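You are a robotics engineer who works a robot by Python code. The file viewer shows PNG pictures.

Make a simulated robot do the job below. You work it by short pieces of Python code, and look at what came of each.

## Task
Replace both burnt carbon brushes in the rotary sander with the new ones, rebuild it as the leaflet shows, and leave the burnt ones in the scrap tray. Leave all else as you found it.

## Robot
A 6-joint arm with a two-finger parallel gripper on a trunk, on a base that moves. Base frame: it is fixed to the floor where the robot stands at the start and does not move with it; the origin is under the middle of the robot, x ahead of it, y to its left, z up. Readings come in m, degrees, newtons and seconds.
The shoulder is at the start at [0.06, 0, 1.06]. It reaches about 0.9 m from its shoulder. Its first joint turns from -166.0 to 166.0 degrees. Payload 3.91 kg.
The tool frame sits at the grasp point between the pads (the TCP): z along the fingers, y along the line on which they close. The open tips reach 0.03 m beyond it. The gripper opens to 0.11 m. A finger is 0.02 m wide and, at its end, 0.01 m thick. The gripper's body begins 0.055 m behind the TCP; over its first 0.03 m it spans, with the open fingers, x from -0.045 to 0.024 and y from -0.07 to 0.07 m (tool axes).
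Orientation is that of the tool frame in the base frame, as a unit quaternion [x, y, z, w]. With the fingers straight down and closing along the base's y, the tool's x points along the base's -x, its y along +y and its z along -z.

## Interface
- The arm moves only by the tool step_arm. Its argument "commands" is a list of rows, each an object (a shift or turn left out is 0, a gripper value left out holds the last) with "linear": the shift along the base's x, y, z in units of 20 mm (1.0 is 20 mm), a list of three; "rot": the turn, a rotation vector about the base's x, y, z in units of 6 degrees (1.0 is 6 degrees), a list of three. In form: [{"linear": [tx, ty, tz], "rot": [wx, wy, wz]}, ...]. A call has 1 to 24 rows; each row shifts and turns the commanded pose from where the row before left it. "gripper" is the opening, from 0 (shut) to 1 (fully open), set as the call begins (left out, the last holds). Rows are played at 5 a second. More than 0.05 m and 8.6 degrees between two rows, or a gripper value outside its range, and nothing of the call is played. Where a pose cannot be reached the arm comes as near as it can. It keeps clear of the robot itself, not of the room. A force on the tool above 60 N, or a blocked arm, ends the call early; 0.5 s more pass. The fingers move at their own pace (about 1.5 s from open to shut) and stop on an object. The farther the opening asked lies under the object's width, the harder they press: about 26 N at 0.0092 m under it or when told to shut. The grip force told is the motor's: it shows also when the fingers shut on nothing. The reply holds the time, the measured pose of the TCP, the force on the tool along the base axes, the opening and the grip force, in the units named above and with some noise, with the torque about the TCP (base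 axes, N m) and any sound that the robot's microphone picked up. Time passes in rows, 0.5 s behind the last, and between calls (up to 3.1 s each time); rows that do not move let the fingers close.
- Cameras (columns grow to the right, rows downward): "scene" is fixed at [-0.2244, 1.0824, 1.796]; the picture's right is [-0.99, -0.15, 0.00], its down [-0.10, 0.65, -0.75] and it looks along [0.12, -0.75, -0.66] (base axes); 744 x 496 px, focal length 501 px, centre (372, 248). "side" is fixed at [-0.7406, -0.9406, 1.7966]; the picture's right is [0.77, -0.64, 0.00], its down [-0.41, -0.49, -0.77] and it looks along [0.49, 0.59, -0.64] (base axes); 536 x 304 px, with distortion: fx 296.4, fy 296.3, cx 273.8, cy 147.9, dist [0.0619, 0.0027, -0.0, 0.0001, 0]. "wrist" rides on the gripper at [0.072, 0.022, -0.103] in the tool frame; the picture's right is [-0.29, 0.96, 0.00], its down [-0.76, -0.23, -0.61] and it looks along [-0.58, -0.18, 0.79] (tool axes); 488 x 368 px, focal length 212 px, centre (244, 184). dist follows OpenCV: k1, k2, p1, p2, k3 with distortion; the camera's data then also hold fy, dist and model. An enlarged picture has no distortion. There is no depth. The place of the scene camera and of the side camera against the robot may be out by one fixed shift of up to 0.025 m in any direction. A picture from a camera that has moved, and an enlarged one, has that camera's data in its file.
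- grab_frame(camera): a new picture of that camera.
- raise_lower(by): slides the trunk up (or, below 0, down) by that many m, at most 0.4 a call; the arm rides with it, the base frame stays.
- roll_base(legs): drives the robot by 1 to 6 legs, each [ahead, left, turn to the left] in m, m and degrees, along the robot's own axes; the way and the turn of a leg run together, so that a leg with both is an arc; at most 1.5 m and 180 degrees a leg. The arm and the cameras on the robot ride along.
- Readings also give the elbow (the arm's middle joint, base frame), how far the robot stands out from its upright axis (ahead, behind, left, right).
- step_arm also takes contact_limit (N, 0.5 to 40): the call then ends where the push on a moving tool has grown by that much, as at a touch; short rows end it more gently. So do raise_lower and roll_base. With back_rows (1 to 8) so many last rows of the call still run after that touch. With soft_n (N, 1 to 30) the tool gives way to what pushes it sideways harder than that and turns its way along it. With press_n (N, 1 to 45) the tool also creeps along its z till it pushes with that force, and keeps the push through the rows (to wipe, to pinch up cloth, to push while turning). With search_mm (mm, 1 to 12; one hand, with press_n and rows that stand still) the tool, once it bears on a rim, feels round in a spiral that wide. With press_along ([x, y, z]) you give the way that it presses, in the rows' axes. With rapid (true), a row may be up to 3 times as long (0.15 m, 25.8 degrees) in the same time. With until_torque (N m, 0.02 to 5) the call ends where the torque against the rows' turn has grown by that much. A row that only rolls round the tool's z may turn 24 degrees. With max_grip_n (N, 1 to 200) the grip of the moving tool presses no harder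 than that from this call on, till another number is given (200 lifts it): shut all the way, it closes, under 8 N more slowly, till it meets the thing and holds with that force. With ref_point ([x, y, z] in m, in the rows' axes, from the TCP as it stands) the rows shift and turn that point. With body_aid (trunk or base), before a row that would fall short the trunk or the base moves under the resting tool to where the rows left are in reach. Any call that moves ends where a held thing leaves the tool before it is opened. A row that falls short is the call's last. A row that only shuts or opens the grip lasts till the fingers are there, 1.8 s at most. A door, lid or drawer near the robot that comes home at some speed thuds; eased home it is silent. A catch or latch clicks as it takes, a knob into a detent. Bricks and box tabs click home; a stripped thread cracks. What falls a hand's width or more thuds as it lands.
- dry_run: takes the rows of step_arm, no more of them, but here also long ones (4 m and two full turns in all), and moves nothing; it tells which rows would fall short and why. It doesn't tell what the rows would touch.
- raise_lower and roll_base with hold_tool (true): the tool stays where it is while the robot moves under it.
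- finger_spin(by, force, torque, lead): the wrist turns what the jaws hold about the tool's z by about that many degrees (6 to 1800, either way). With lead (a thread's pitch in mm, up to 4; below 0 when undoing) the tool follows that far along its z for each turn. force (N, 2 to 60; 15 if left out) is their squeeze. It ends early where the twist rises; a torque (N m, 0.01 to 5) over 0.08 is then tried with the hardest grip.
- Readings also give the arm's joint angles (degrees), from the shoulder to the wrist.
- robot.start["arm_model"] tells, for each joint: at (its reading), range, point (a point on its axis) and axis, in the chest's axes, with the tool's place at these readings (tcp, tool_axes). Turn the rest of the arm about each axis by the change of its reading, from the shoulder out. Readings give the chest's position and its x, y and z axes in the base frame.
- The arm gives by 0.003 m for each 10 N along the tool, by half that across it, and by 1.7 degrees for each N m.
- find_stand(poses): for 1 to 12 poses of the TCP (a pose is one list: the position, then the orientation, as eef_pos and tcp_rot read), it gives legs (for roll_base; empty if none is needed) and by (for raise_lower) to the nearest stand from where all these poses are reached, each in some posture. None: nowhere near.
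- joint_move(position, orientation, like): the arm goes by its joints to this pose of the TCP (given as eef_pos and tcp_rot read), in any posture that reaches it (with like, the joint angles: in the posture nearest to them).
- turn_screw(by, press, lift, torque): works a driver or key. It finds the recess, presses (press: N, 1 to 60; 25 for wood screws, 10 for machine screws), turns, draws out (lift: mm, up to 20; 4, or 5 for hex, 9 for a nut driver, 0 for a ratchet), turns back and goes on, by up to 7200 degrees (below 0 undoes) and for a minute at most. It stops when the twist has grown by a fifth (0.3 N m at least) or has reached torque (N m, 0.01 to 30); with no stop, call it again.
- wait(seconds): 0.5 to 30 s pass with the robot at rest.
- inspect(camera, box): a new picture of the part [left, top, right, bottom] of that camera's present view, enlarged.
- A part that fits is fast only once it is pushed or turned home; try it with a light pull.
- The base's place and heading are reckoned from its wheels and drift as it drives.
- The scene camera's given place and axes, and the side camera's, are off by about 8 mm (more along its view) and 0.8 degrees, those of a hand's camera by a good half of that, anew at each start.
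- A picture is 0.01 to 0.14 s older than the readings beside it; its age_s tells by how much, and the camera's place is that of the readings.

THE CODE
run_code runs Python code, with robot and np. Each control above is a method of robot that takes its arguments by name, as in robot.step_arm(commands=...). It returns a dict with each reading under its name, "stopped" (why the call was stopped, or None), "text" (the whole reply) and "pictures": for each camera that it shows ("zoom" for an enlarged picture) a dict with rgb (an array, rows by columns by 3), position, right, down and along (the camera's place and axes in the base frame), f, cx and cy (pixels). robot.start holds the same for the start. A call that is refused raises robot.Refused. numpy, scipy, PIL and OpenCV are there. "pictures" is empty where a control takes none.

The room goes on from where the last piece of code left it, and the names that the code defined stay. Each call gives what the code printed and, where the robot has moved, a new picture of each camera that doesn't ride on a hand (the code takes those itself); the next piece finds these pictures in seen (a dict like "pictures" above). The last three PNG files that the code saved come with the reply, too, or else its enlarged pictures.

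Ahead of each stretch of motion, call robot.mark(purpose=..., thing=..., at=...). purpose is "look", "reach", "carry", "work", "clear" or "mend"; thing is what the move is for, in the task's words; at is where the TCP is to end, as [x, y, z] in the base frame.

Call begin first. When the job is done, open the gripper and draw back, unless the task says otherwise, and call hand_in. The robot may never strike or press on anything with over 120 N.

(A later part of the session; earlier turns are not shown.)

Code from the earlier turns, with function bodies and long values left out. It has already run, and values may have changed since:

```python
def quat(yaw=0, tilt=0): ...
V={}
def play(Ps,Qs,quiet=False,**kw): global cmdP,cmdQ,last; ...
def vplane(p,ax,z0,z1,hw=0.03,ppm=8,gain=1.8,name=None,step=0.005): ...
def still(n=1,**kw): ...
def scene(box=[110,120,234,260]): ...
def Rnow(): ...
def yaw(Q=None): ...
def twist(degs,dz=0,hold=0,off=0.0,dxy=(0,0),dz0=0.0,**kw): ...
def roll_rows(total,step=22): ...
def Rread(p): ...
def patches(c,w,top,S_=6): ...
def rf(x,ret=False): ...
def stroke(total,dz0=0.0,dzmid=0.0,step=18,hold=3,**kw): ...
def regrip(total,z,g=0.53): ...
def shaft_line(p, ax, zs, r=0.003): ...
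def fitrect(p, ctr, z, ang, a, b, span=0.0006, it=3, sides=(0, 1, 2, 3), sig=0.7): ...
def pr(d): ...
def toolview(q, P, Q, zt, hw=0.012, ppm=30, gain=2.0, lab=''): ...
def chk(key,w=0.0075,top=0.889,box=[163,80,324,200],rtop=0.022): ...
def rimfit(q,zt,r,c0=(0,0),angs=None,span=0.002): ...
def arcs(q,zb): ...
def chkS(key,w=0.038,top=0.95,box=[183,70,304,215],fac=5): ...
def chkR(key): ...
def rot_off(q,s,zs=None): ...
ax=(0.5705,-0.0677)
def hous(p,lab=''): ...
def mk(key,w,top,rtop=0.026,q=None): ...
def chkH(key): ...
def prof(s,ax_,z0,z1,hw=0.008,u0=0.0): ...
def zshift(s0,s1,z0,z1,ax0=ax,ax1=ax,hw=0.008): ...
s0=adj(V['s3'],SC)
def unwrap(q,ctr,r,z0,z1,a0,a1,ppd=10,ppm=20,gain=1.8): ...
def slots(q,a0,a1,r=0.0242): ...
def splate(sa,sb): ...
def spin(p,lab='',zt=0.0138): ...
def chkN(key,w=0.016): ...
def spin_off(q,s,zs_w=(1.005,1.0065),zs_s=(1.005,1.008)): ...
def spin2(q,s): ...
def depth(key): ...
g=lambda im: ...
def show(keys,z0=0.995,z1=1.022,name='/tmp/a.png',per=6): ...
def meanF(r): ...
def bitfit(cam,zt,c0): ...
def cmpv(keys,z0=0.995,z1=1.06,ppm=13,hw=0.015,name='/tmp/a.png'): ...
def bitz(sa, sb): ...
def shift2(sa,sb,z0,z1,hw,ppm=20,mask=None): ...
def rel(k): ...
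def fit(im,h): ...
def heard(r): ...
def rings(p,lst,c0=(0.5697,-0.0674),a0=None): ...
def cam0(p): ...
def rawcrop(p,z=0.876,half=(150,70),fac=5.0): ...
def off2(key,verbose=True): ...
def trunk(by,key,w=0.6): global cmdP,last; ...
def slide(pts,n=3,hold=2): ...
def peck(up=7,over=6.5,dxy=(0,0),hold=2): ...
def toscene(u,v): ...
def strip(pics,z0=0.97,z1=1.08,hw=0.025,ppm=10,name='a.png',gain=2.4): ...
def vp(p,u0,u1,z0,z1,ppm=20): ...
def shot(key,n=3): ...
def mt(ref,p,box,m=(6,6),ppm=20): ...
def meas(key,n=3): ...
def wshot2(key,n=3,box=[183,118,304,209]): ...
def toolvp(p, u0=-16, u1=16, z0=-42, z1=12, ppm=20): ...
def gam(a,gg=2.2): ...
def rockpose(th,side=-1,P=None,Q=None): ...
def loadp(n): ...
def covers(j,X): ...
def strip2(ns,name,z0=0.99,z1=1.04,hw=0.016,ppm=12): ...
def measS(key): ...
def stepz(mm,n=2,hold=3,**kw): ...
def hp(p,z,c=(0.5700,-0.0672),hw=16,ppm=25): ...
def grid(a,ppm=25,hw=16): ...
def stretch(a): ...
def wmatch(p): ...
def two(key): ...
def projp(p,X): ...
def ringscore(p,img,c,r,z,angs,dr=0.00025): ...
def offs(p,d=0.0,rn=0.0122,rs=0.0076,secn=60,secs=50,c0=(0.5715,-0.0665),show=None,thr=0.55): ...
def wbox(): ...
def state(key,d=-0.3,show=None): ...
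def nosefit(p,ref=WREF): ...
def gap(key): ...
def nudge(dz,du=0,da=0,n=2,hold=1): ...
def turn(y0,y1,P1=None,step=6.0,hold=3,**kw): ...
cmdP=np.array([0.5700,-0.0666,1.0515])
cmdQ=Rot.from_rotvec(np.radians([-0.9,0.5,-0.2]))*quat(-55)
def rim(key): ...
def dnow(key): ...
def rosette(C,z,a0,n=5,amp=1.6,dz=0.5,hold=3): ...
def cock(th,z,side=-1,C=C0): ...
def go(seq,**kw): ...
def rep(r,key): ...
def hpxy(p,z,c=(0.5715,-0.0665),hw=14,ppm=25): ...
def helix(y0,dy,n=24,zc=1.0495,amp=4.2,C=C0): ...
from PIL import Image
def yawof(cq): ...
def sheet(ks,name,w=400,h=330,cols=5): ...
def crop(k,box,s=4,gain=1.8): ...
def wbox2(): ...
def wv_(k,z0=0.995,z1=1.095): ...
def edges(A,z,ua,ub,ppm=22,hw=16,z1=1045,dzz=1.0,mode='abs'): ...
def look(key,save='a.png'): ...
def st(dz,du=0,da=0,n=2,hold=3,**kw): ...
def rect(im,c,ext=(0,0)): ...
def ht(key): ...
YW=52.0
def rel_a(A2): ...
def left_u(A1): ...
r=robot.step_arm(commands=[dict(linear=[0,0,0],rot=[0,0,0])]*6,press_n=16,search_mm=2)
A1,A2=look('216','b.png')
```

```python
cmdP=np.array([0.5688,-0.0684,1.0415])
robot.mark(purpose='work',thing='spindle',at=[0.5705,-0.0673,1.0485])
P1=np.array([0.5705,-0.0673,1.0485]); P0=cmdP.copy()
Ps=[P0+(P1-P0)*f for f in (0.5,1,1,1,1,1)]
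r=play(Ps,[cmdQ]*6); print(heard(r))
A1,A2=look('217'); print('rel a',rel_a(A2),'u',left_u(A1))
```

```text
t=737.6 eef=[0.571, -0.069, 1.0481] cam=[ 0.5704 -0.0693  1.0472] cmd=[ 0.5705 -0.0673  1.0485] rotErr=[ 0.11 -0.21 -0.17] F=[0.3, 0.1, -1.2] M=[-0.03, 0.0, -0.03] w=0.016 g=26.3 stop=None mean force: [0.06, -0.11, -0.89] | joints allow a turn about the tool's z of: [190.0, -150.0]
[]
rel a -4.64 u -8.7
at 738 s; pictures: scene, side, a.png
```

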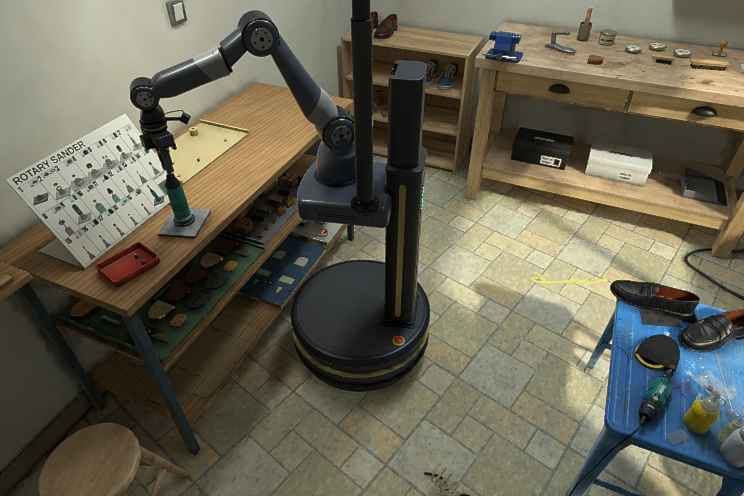

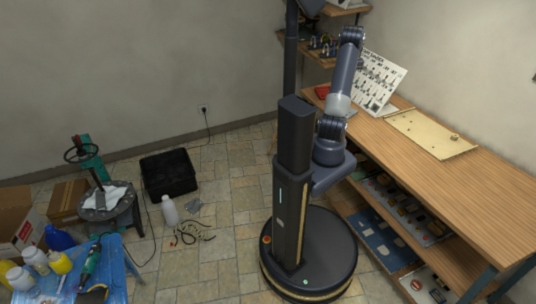

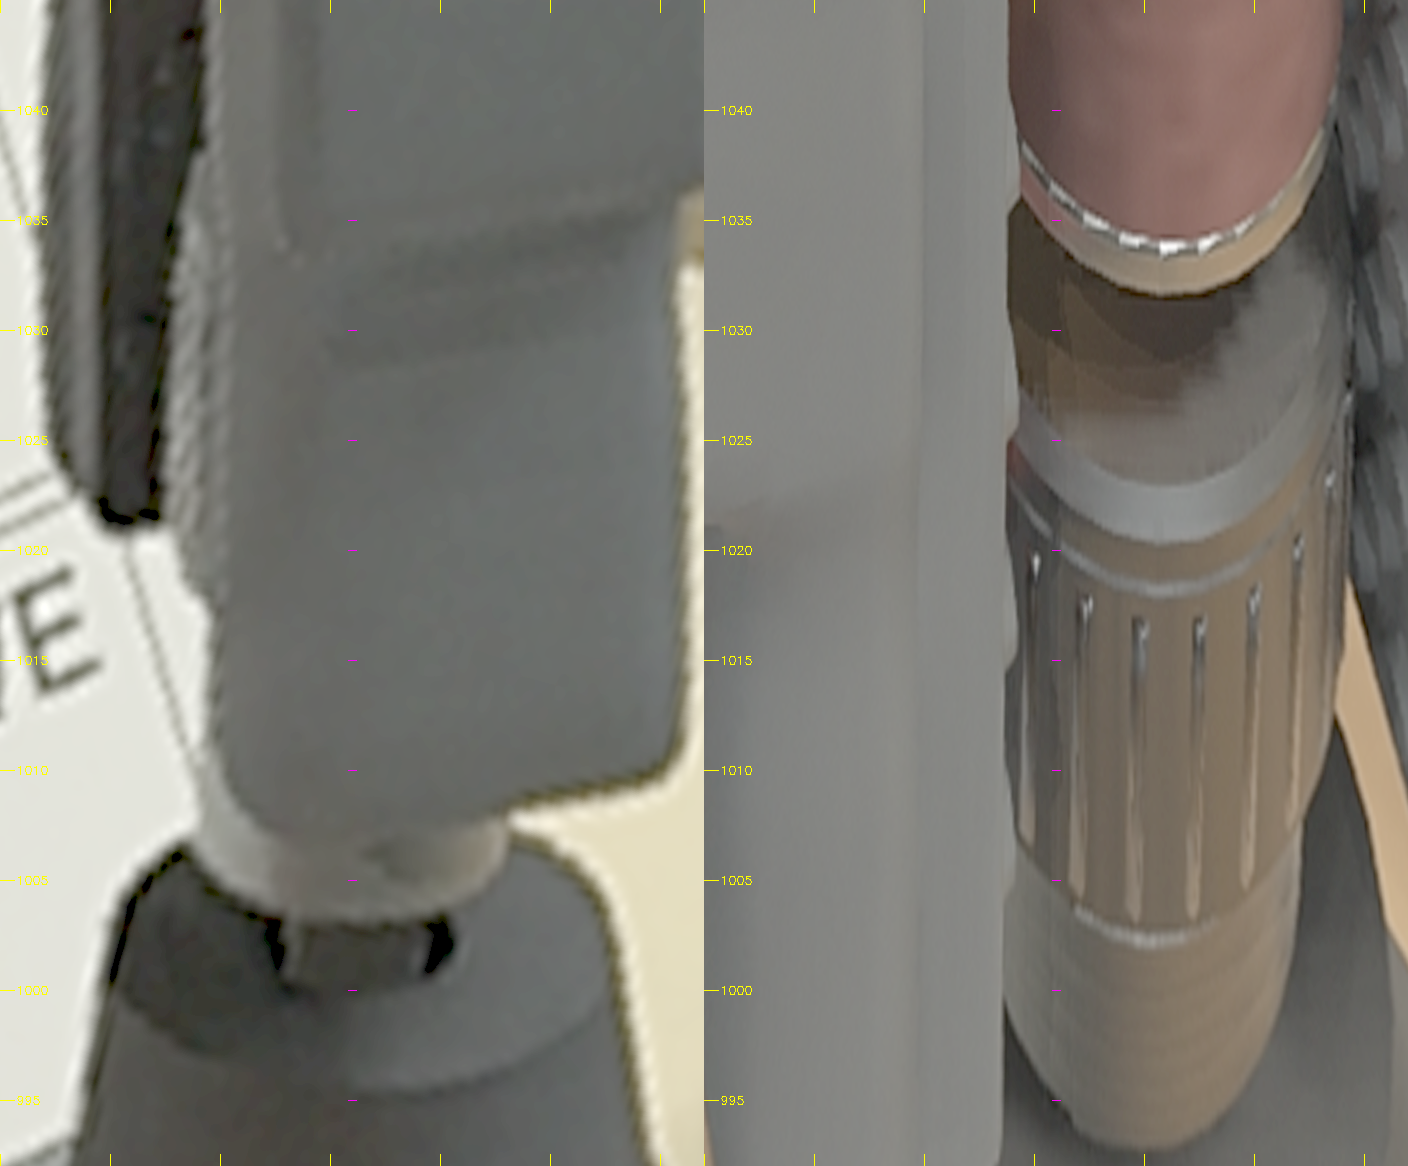

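```python
Cc_=np.array([0.5703,-0.0675])
def pecks(npk,dy,top=1.0490,low=1.0400):
    global YW
    Ps=[];Qs=[]; y=YW
    for k in range(npk):
        y1=y+dy
        mid=(top+low)/2
        Ps+=[np.r_[Cc_,mid],np.r_[Cc_,low],np.r_[Cc_,mid+0.001],np.r_[Cc_,top]]
        Qs+=[quat(y),quat(y),quat(y),quat(y1)]
        y=y1
    r=play(Ps,Qs,quiet=True); YW=y; h=heard(r)
    r2=still(4,quiet=True); h+=heard(r2)
    print('t',r2['time'],'yaw',YW,'mean',meanF(r2),'w',r2['width'],'eef',r2['eef_pos'],h,r['stopped'])
    return bool(h) or meanF(r2)[2]<-1.5
robot.mark(purpose='work',thing='spindle',at=[0.5703,-0.0675,1.049])
for k in range(2):
    if pecks(6,-7.5): break
A1,A2=look('218')
```

```text
t 743.7 yaw 7.0 mean [-0.38 -0.01 -0.81] w 0.016 eef [0.5713, -0.0689, 1.0496] [] None
t 749.8 yaw -38.0 mean [ 0.07 -0.13 -0.63] w 0.016 eef [0.5717, -0.0679, 1.0491] [] None
at 750 s; pictures: scene, side, a.png
```

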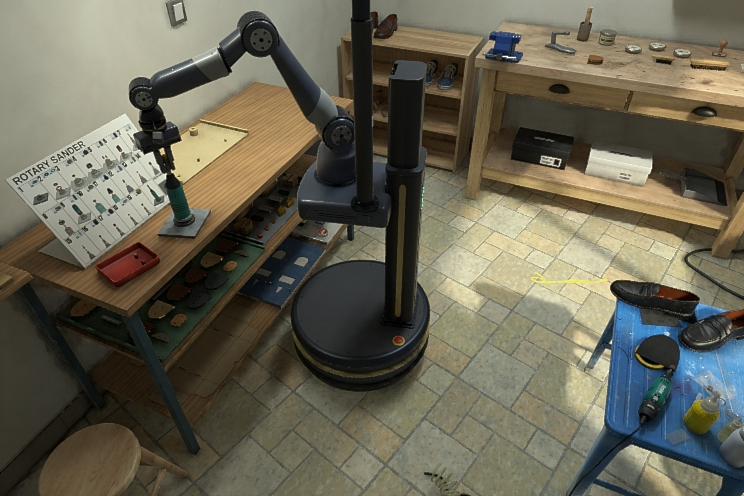

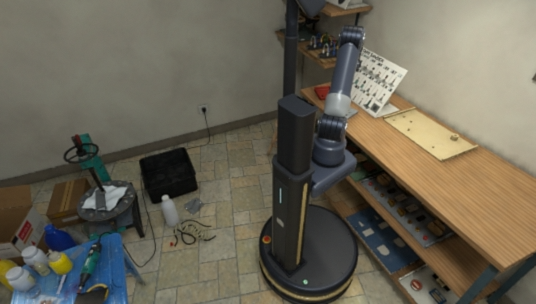

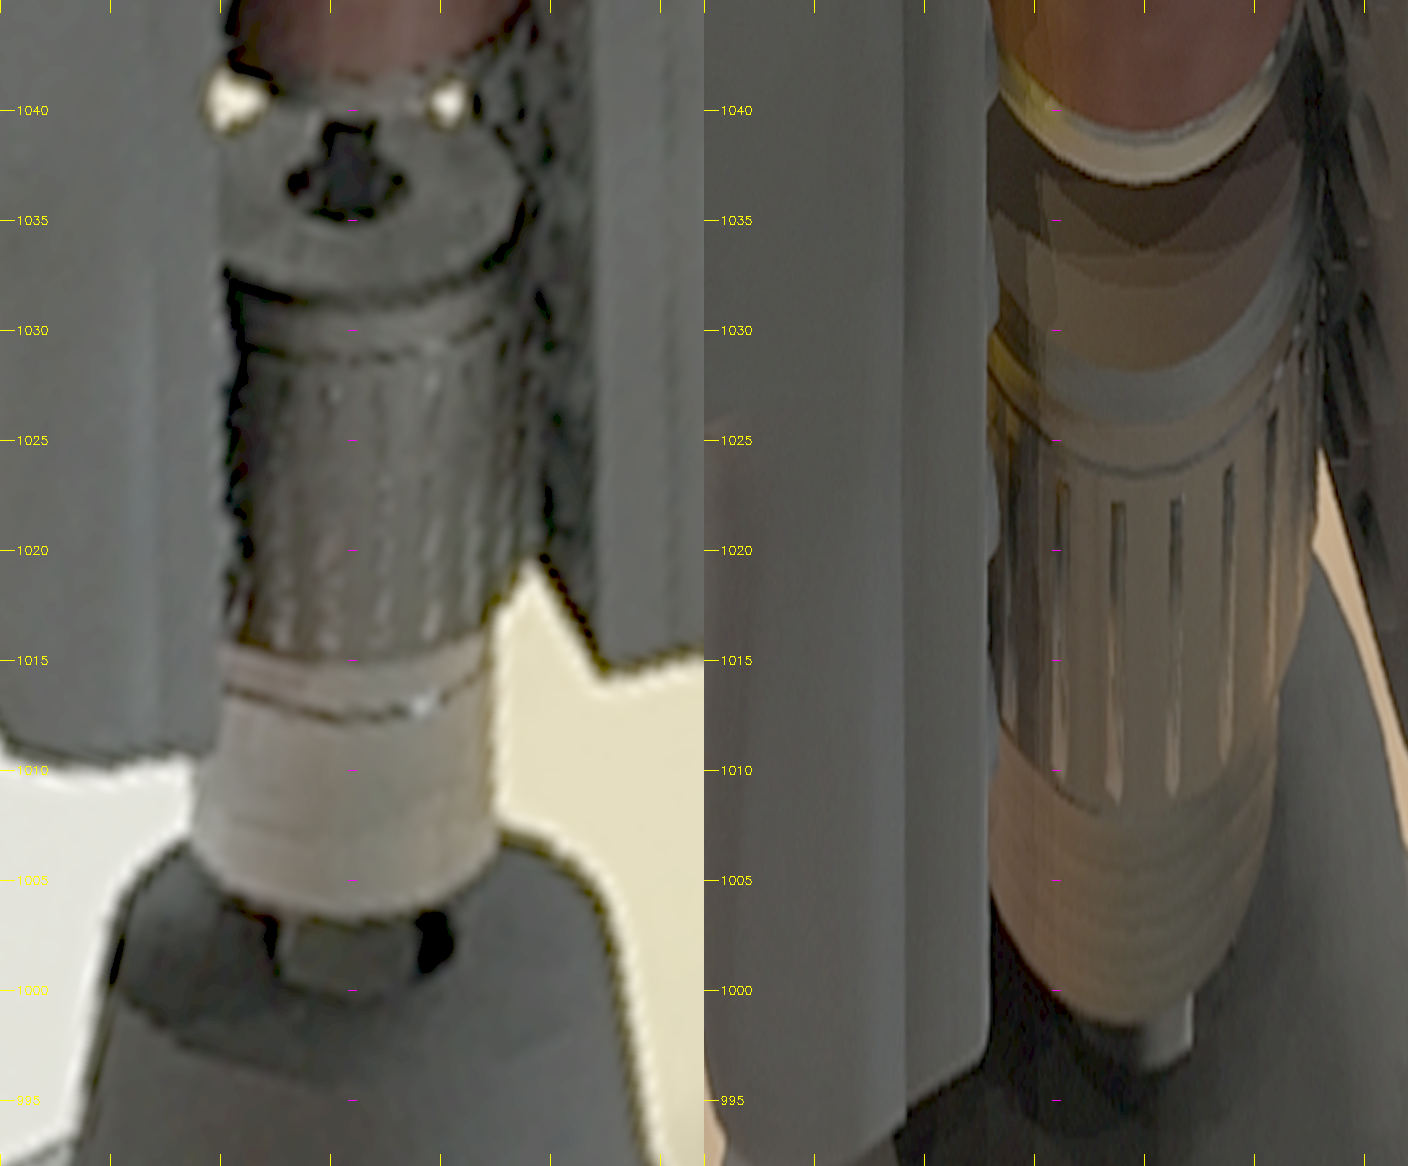

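```python
for k in range(2):
    if pecks(6,-7.5,low=1.0395): break
A1,A2=look('219')
```

```text
t 756.0 yaw -83.0 mean [-0.09  0.13 -0.77] w 0.016 eef [0.5713, -0.0683, 1.0487] [] None
t 762.1 yaw -128.0 mean [-0.01  0.1  -0.49] w 0.016 eef [0.57, -0.0687, 1.0492] [] None
at 762 s; pictures: scene, side, a.png
```

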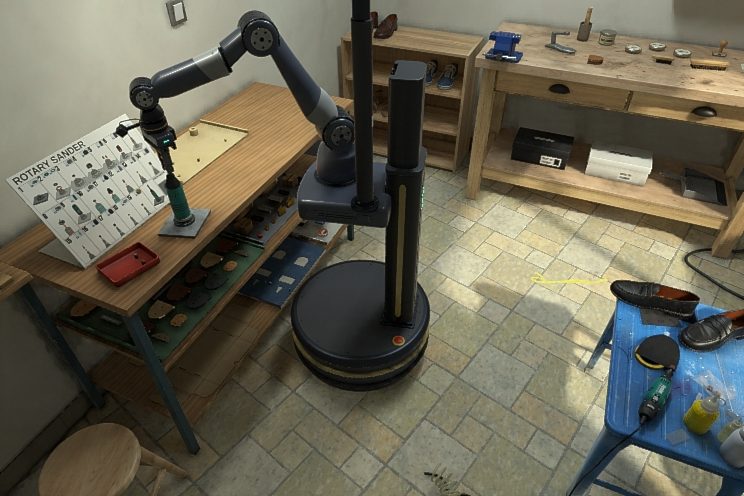

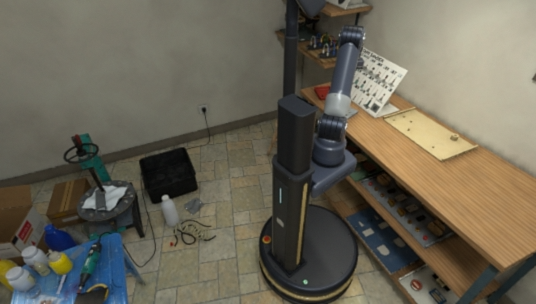

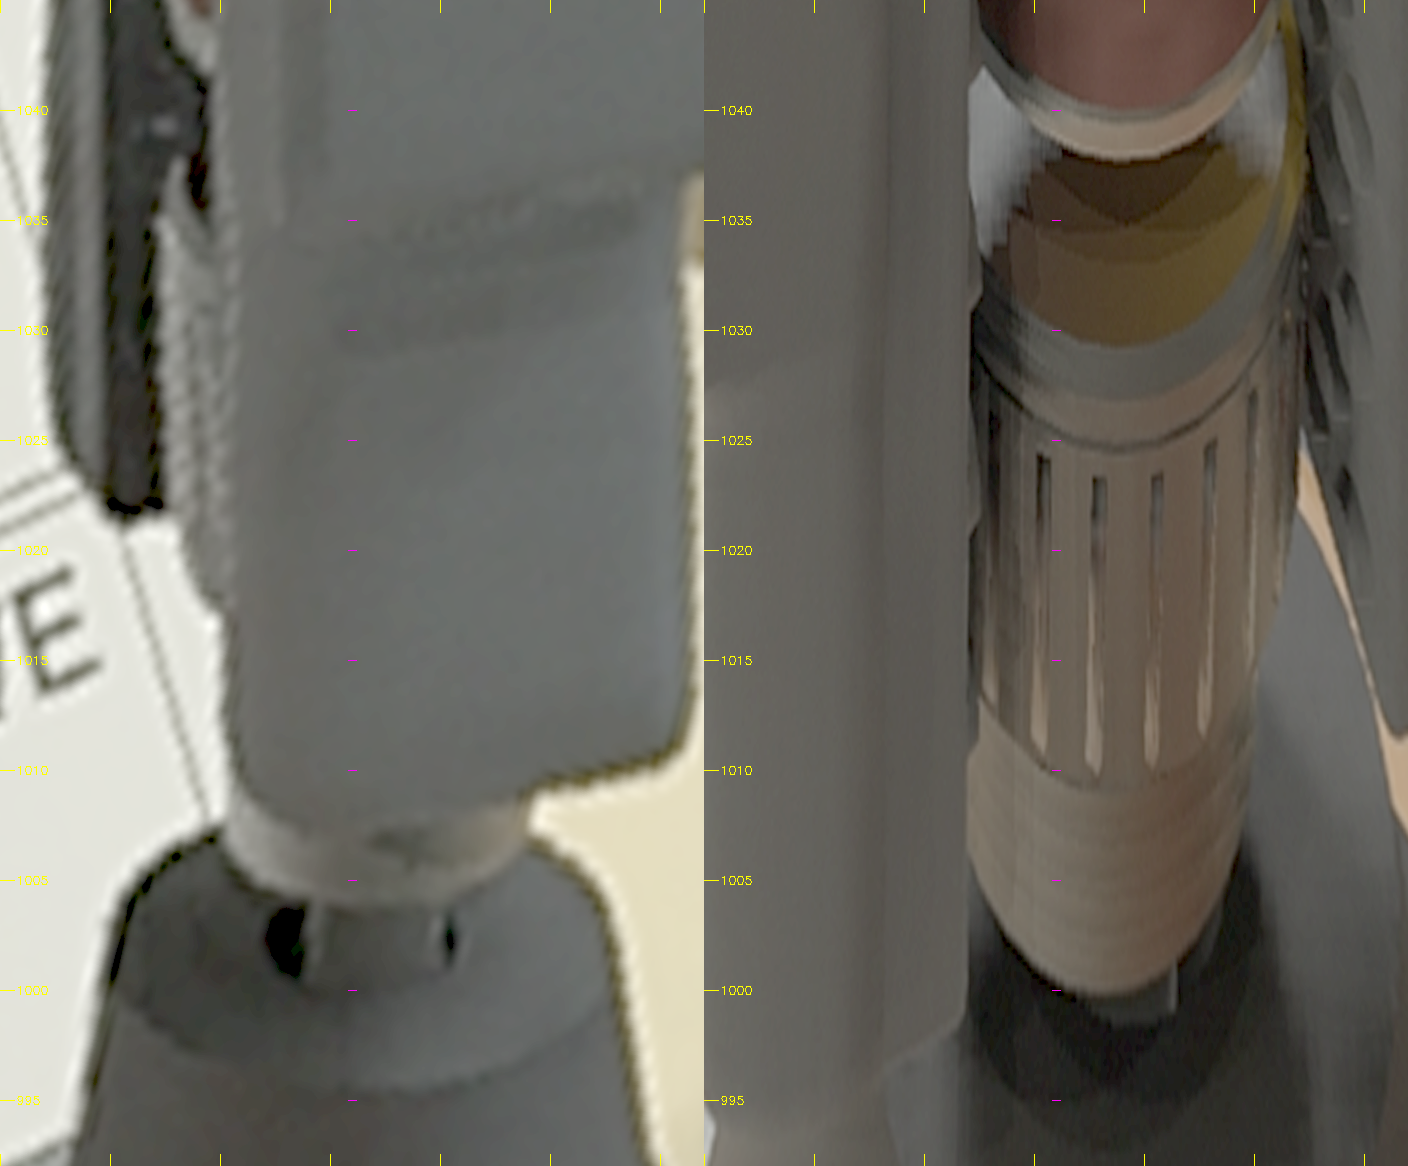

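```python
robot.mark(purpose='work',thing='spindle',at=[0.5703,-0.0675,1.054])
r=st(5,n=3,hold=2,contact_limit=2.0)
A1,A2=look('220')
```

```text
z 1054.0 eef [0.5715, -0.067, 1.0547] F [-0.8, -0.1, 0.1] mean [-0.33 -0.4  -0.42] w 0.016 [] None
at 763 s; pictures: scene, side, a.png
```

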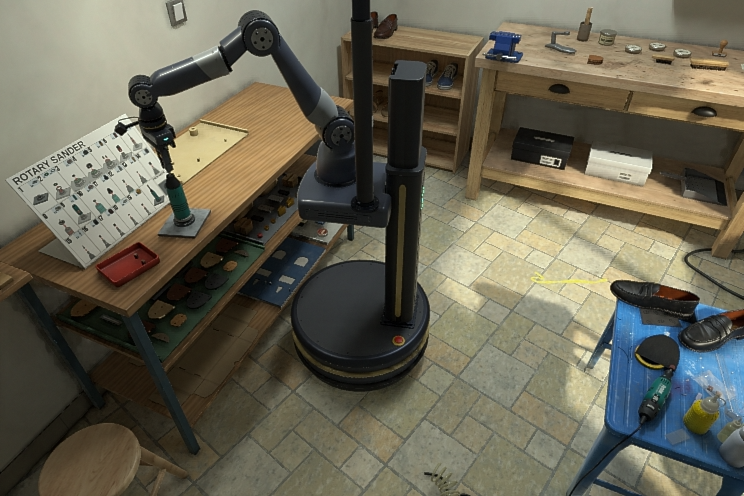

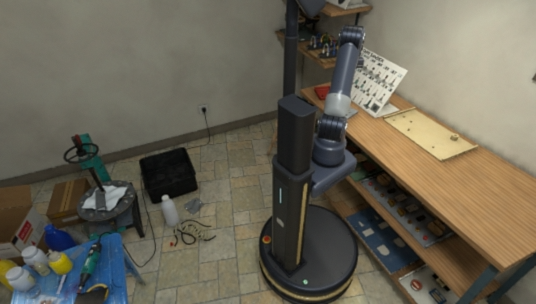

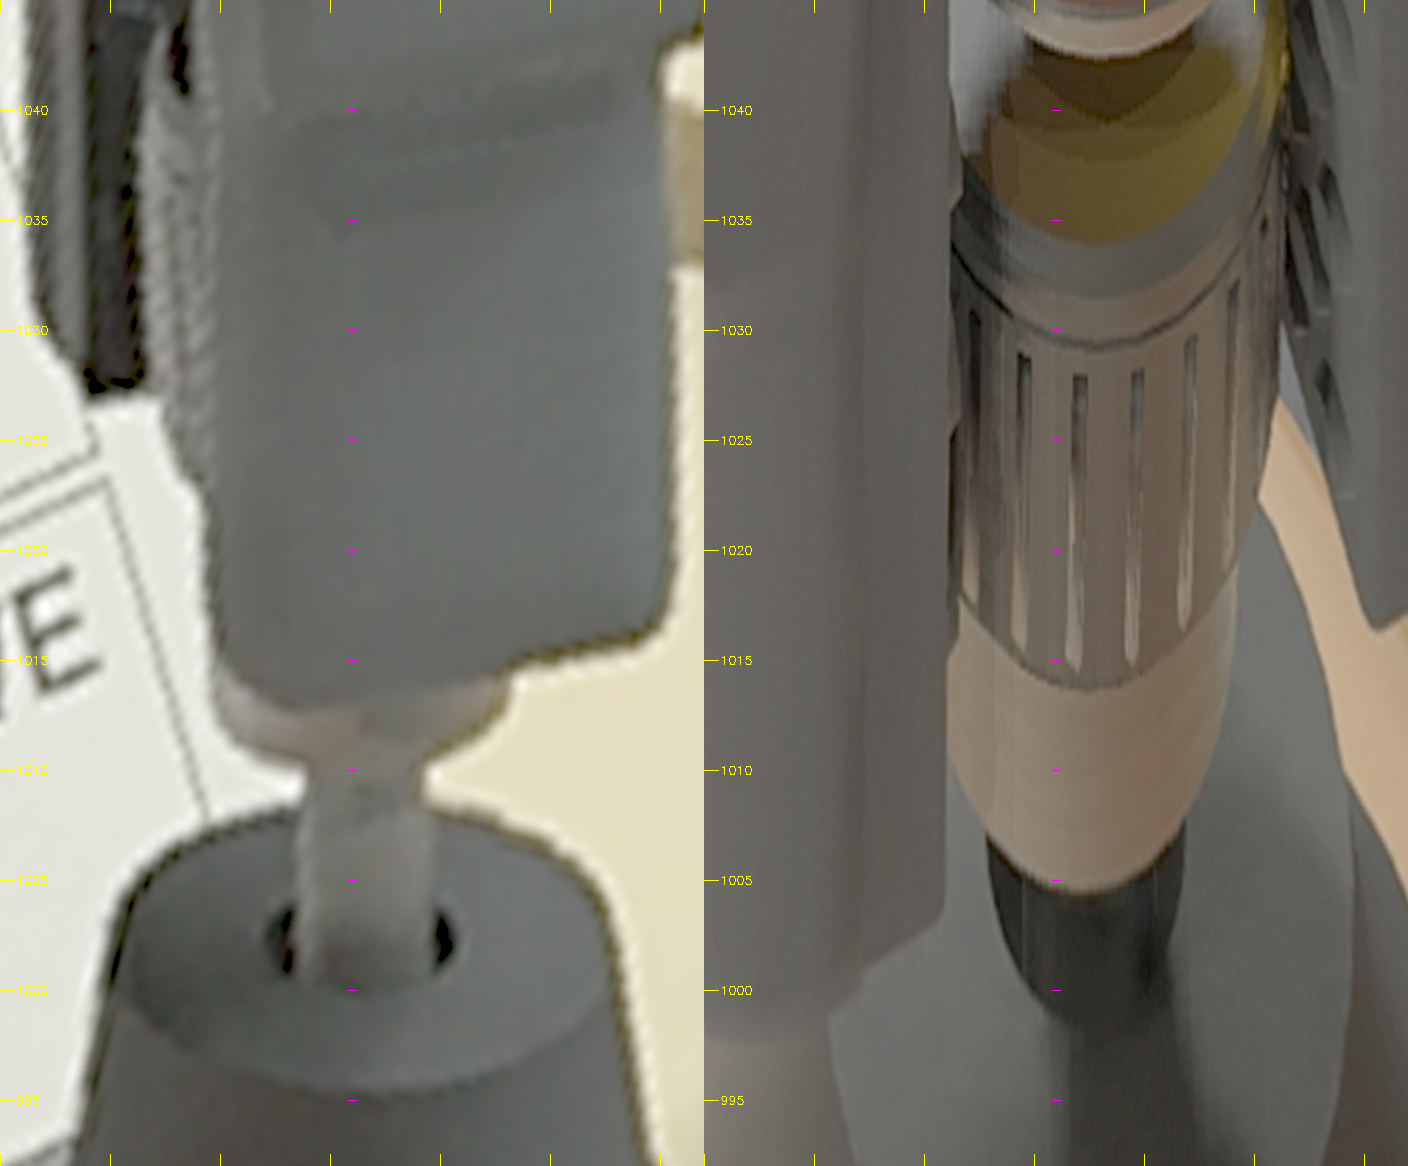

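```python
robot.mark(purpose='mend',thing='spindle',at=[0.5703,-0.0675,1.0455])
r=st(-13,n=4,hold=1)
r=st(3.5,n=1,hold=0)
r=still(2,gripper=0.25,quiet=True); print(r['width'],heard(r))
y0_=YW; y1_=52.0; n=9; P1=np.array([0.5703,-0.0675,1.0455]); P0=cmdP.copy()
Ps=[P0+(P1-P0)*(i+1)/n for i in range(n)]+[P1]; Qs=[quat(y0_+(y1_-y0_)*(i+1)/n) for i in range(n)]+[quat(y1_)]
r=play(Ps,Qs); YW=y1_
A1,A2=look('221')
```

```text
z 1041.0 eef [0.5719, -0.0677, 1.0463] F [0.8, 1.0, 6.8] mean None w 0.016 [] None
z 1044.5 eef [0.5709, -0.0678, 1.0448] F [-0.2, 0.5, 1.7] mean None w 0.016 [] None
0.027 []
t=767.8 eef=[0.5715, -0.0672, 1.0468] cam=[ 0.5706 -0.0677  1.045 ] cmd=[ 0.5703 -0.0675  1.0455] rotErr=[-0.24  0.21  0.18] F=[-1.7, -0.2, -0.4] M=[0.03, 0.0, 0.02] w=0.027 g=0.1 stop=None joints allow a turn about the tool's z of: [190.0, -150.0]
at 768 s; pictures: scene, side, a.png
```

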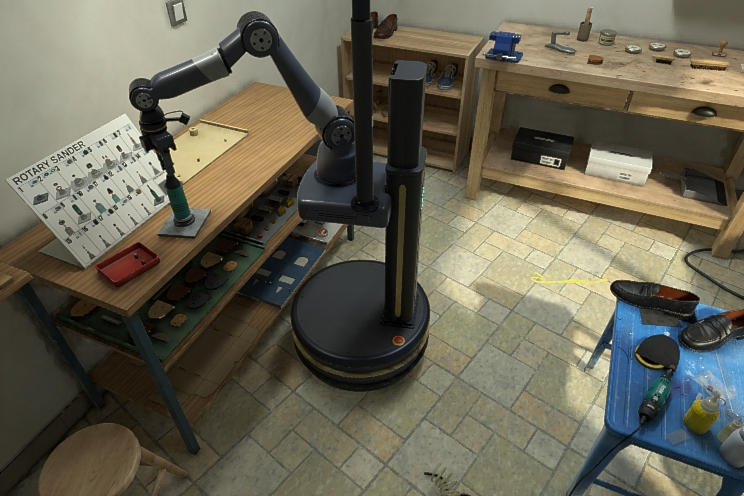

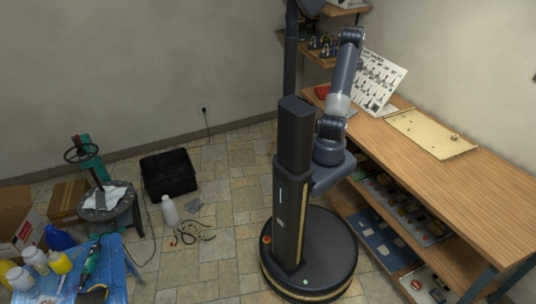

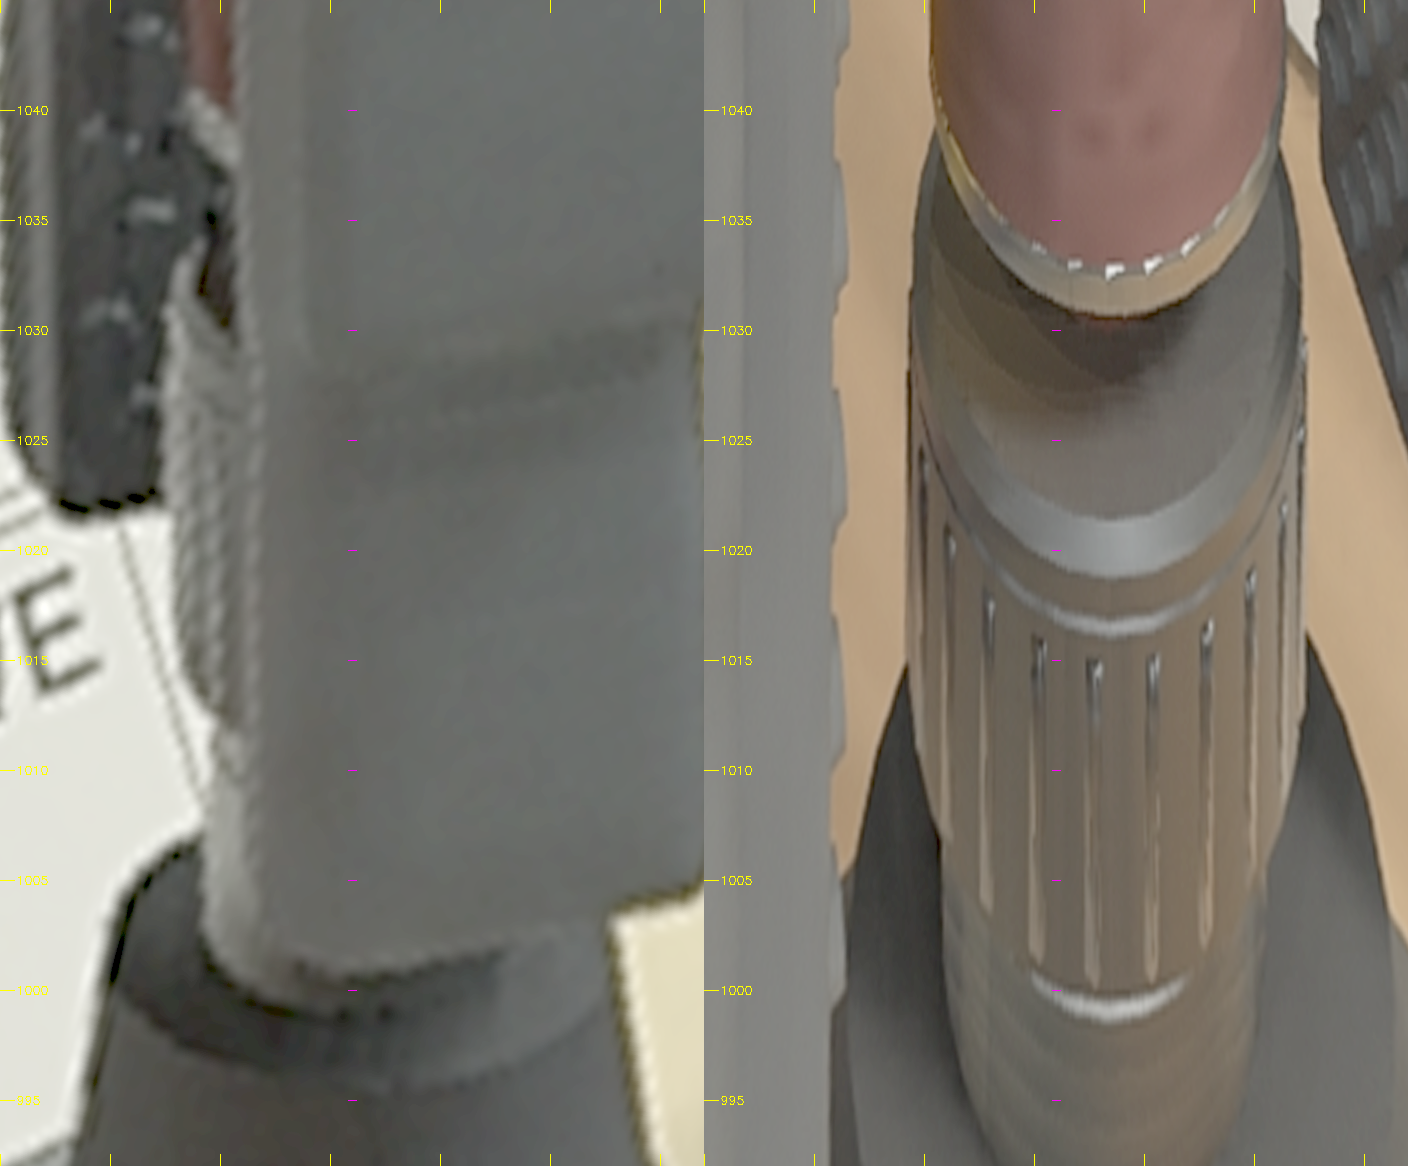

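```python
robot.mark(purpose='work',thing='spindle',at=[0.5703,-0.0675,1.0495])
r=still(3,gripper=0,quiet=True); print(r['width'],heard(r))
r=st(4,n=2,hold=3)
got=False
for k in range(4):
    if pecks(6,-7.6,top=1.0495,low=1.0402): got=True; break
A1,A2=look('222')
```

```text
0.0161 []
z 1049.5 eef [0.5718, -0.0681, 1.0493] F [0.0, 0.4, 0.7] mean [-0.19 -0.05 -0.75] w 0.0161 [] None
t 776.3 yaw 6.399999999999995 mean [ 0.01  0.15 -0.57] w 0.0161 eef [0.5725, -0.0674, 1.049] [] None
t 782.5 yaw -39.20000000000001 mean [-0.28 -0.45 -0.68] w 0.0161 eef [0.5719, -0.0691, 1.0485] [] None
t 788.8 yaw -84.8 mean [ 0.22  0.02 -0.48] w 0.0161 eef [0.5705, -0.0678, 1.0485] [] None
t 794.8 yaw -130.39999999999998 mean [-0.24  0.07 -0.6 ] w 0.0161 eef [0.5705, -0.0677, 1.0476] [] None
at 795 s; pictures: scene, side, a.png
```

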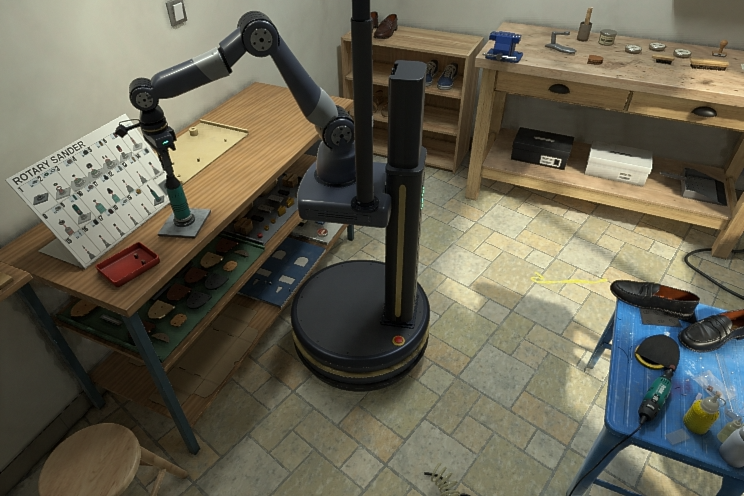

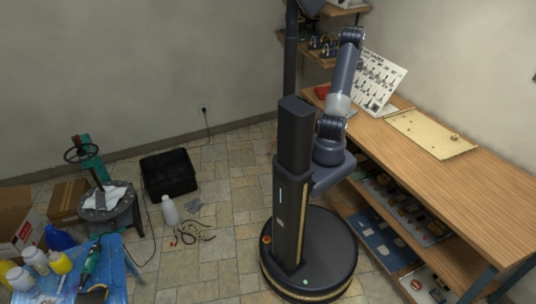

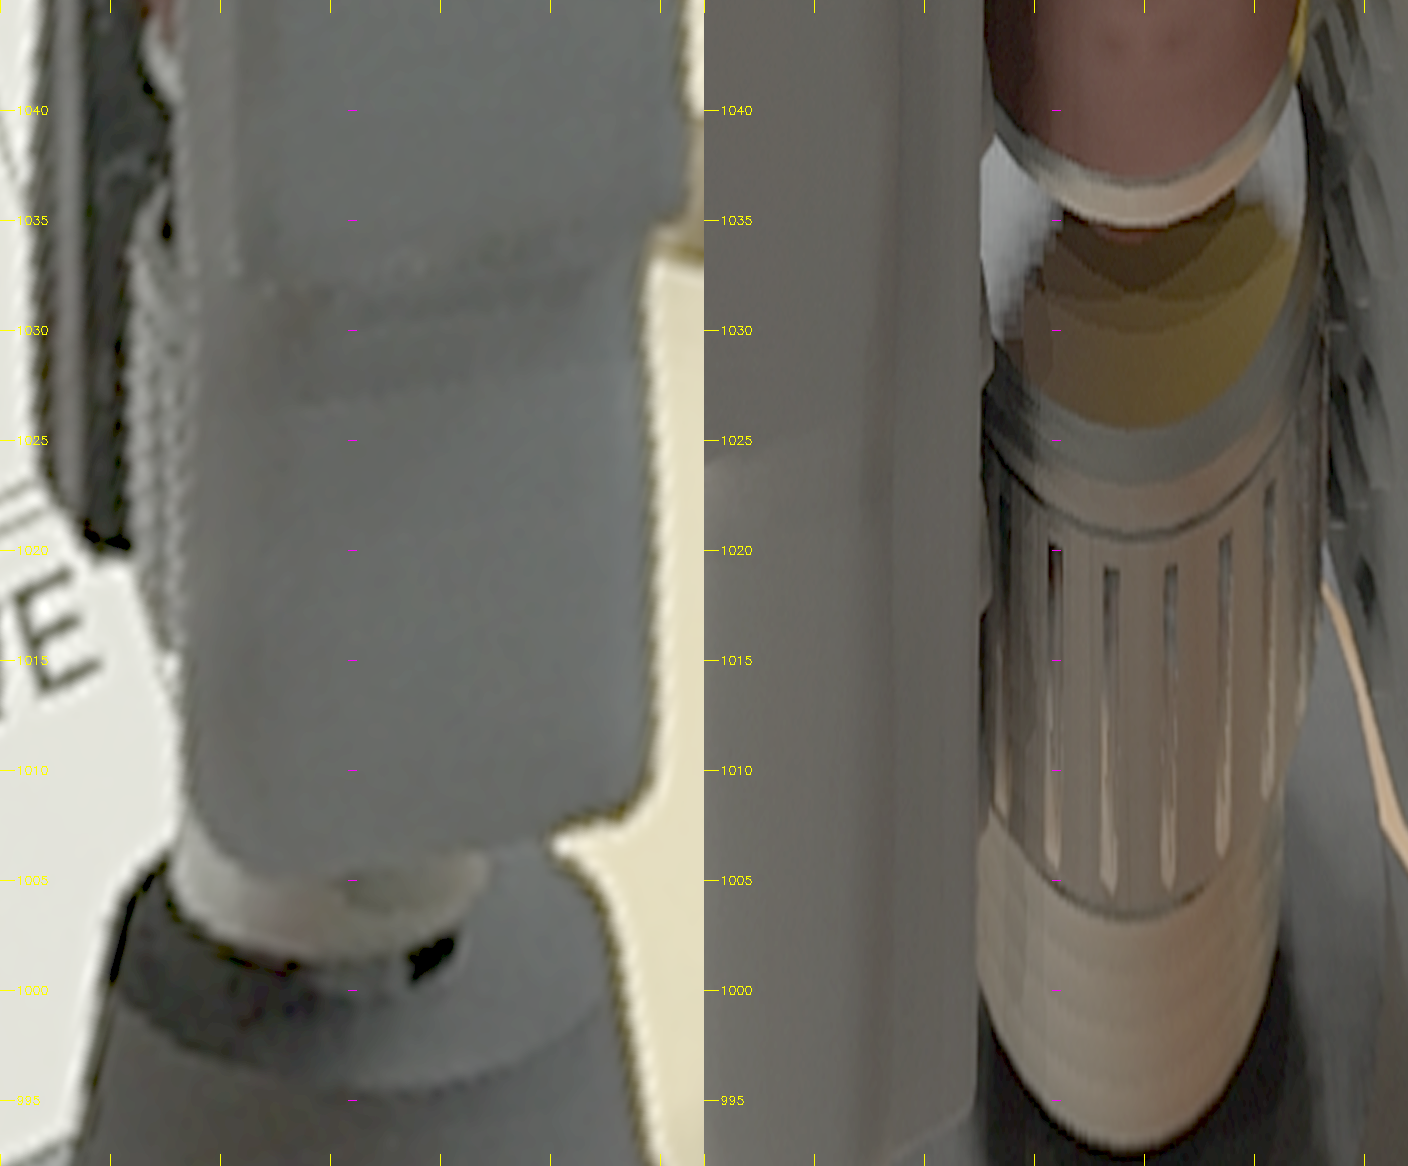

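```python
S_=Image.new('RGB',(1952,2224))
S_.paste(Image.fromarray(V['v22']['rgb']),(0,0)); S_.paste(Image.fromarray(V['v23']['rgb']),(0,1120)); S_.save('a.png')
sf=scene((140,150,210,250)); V['sf223']=sf
Image.fromarray(np.hstack([vplane(q_,ax,0.935,1.02,hw=0.03,ppm=14,gain=2.4) for q_ in (s0,sf)])).save('b.png')
```

```text
at 795 s; pictures: b.png
```

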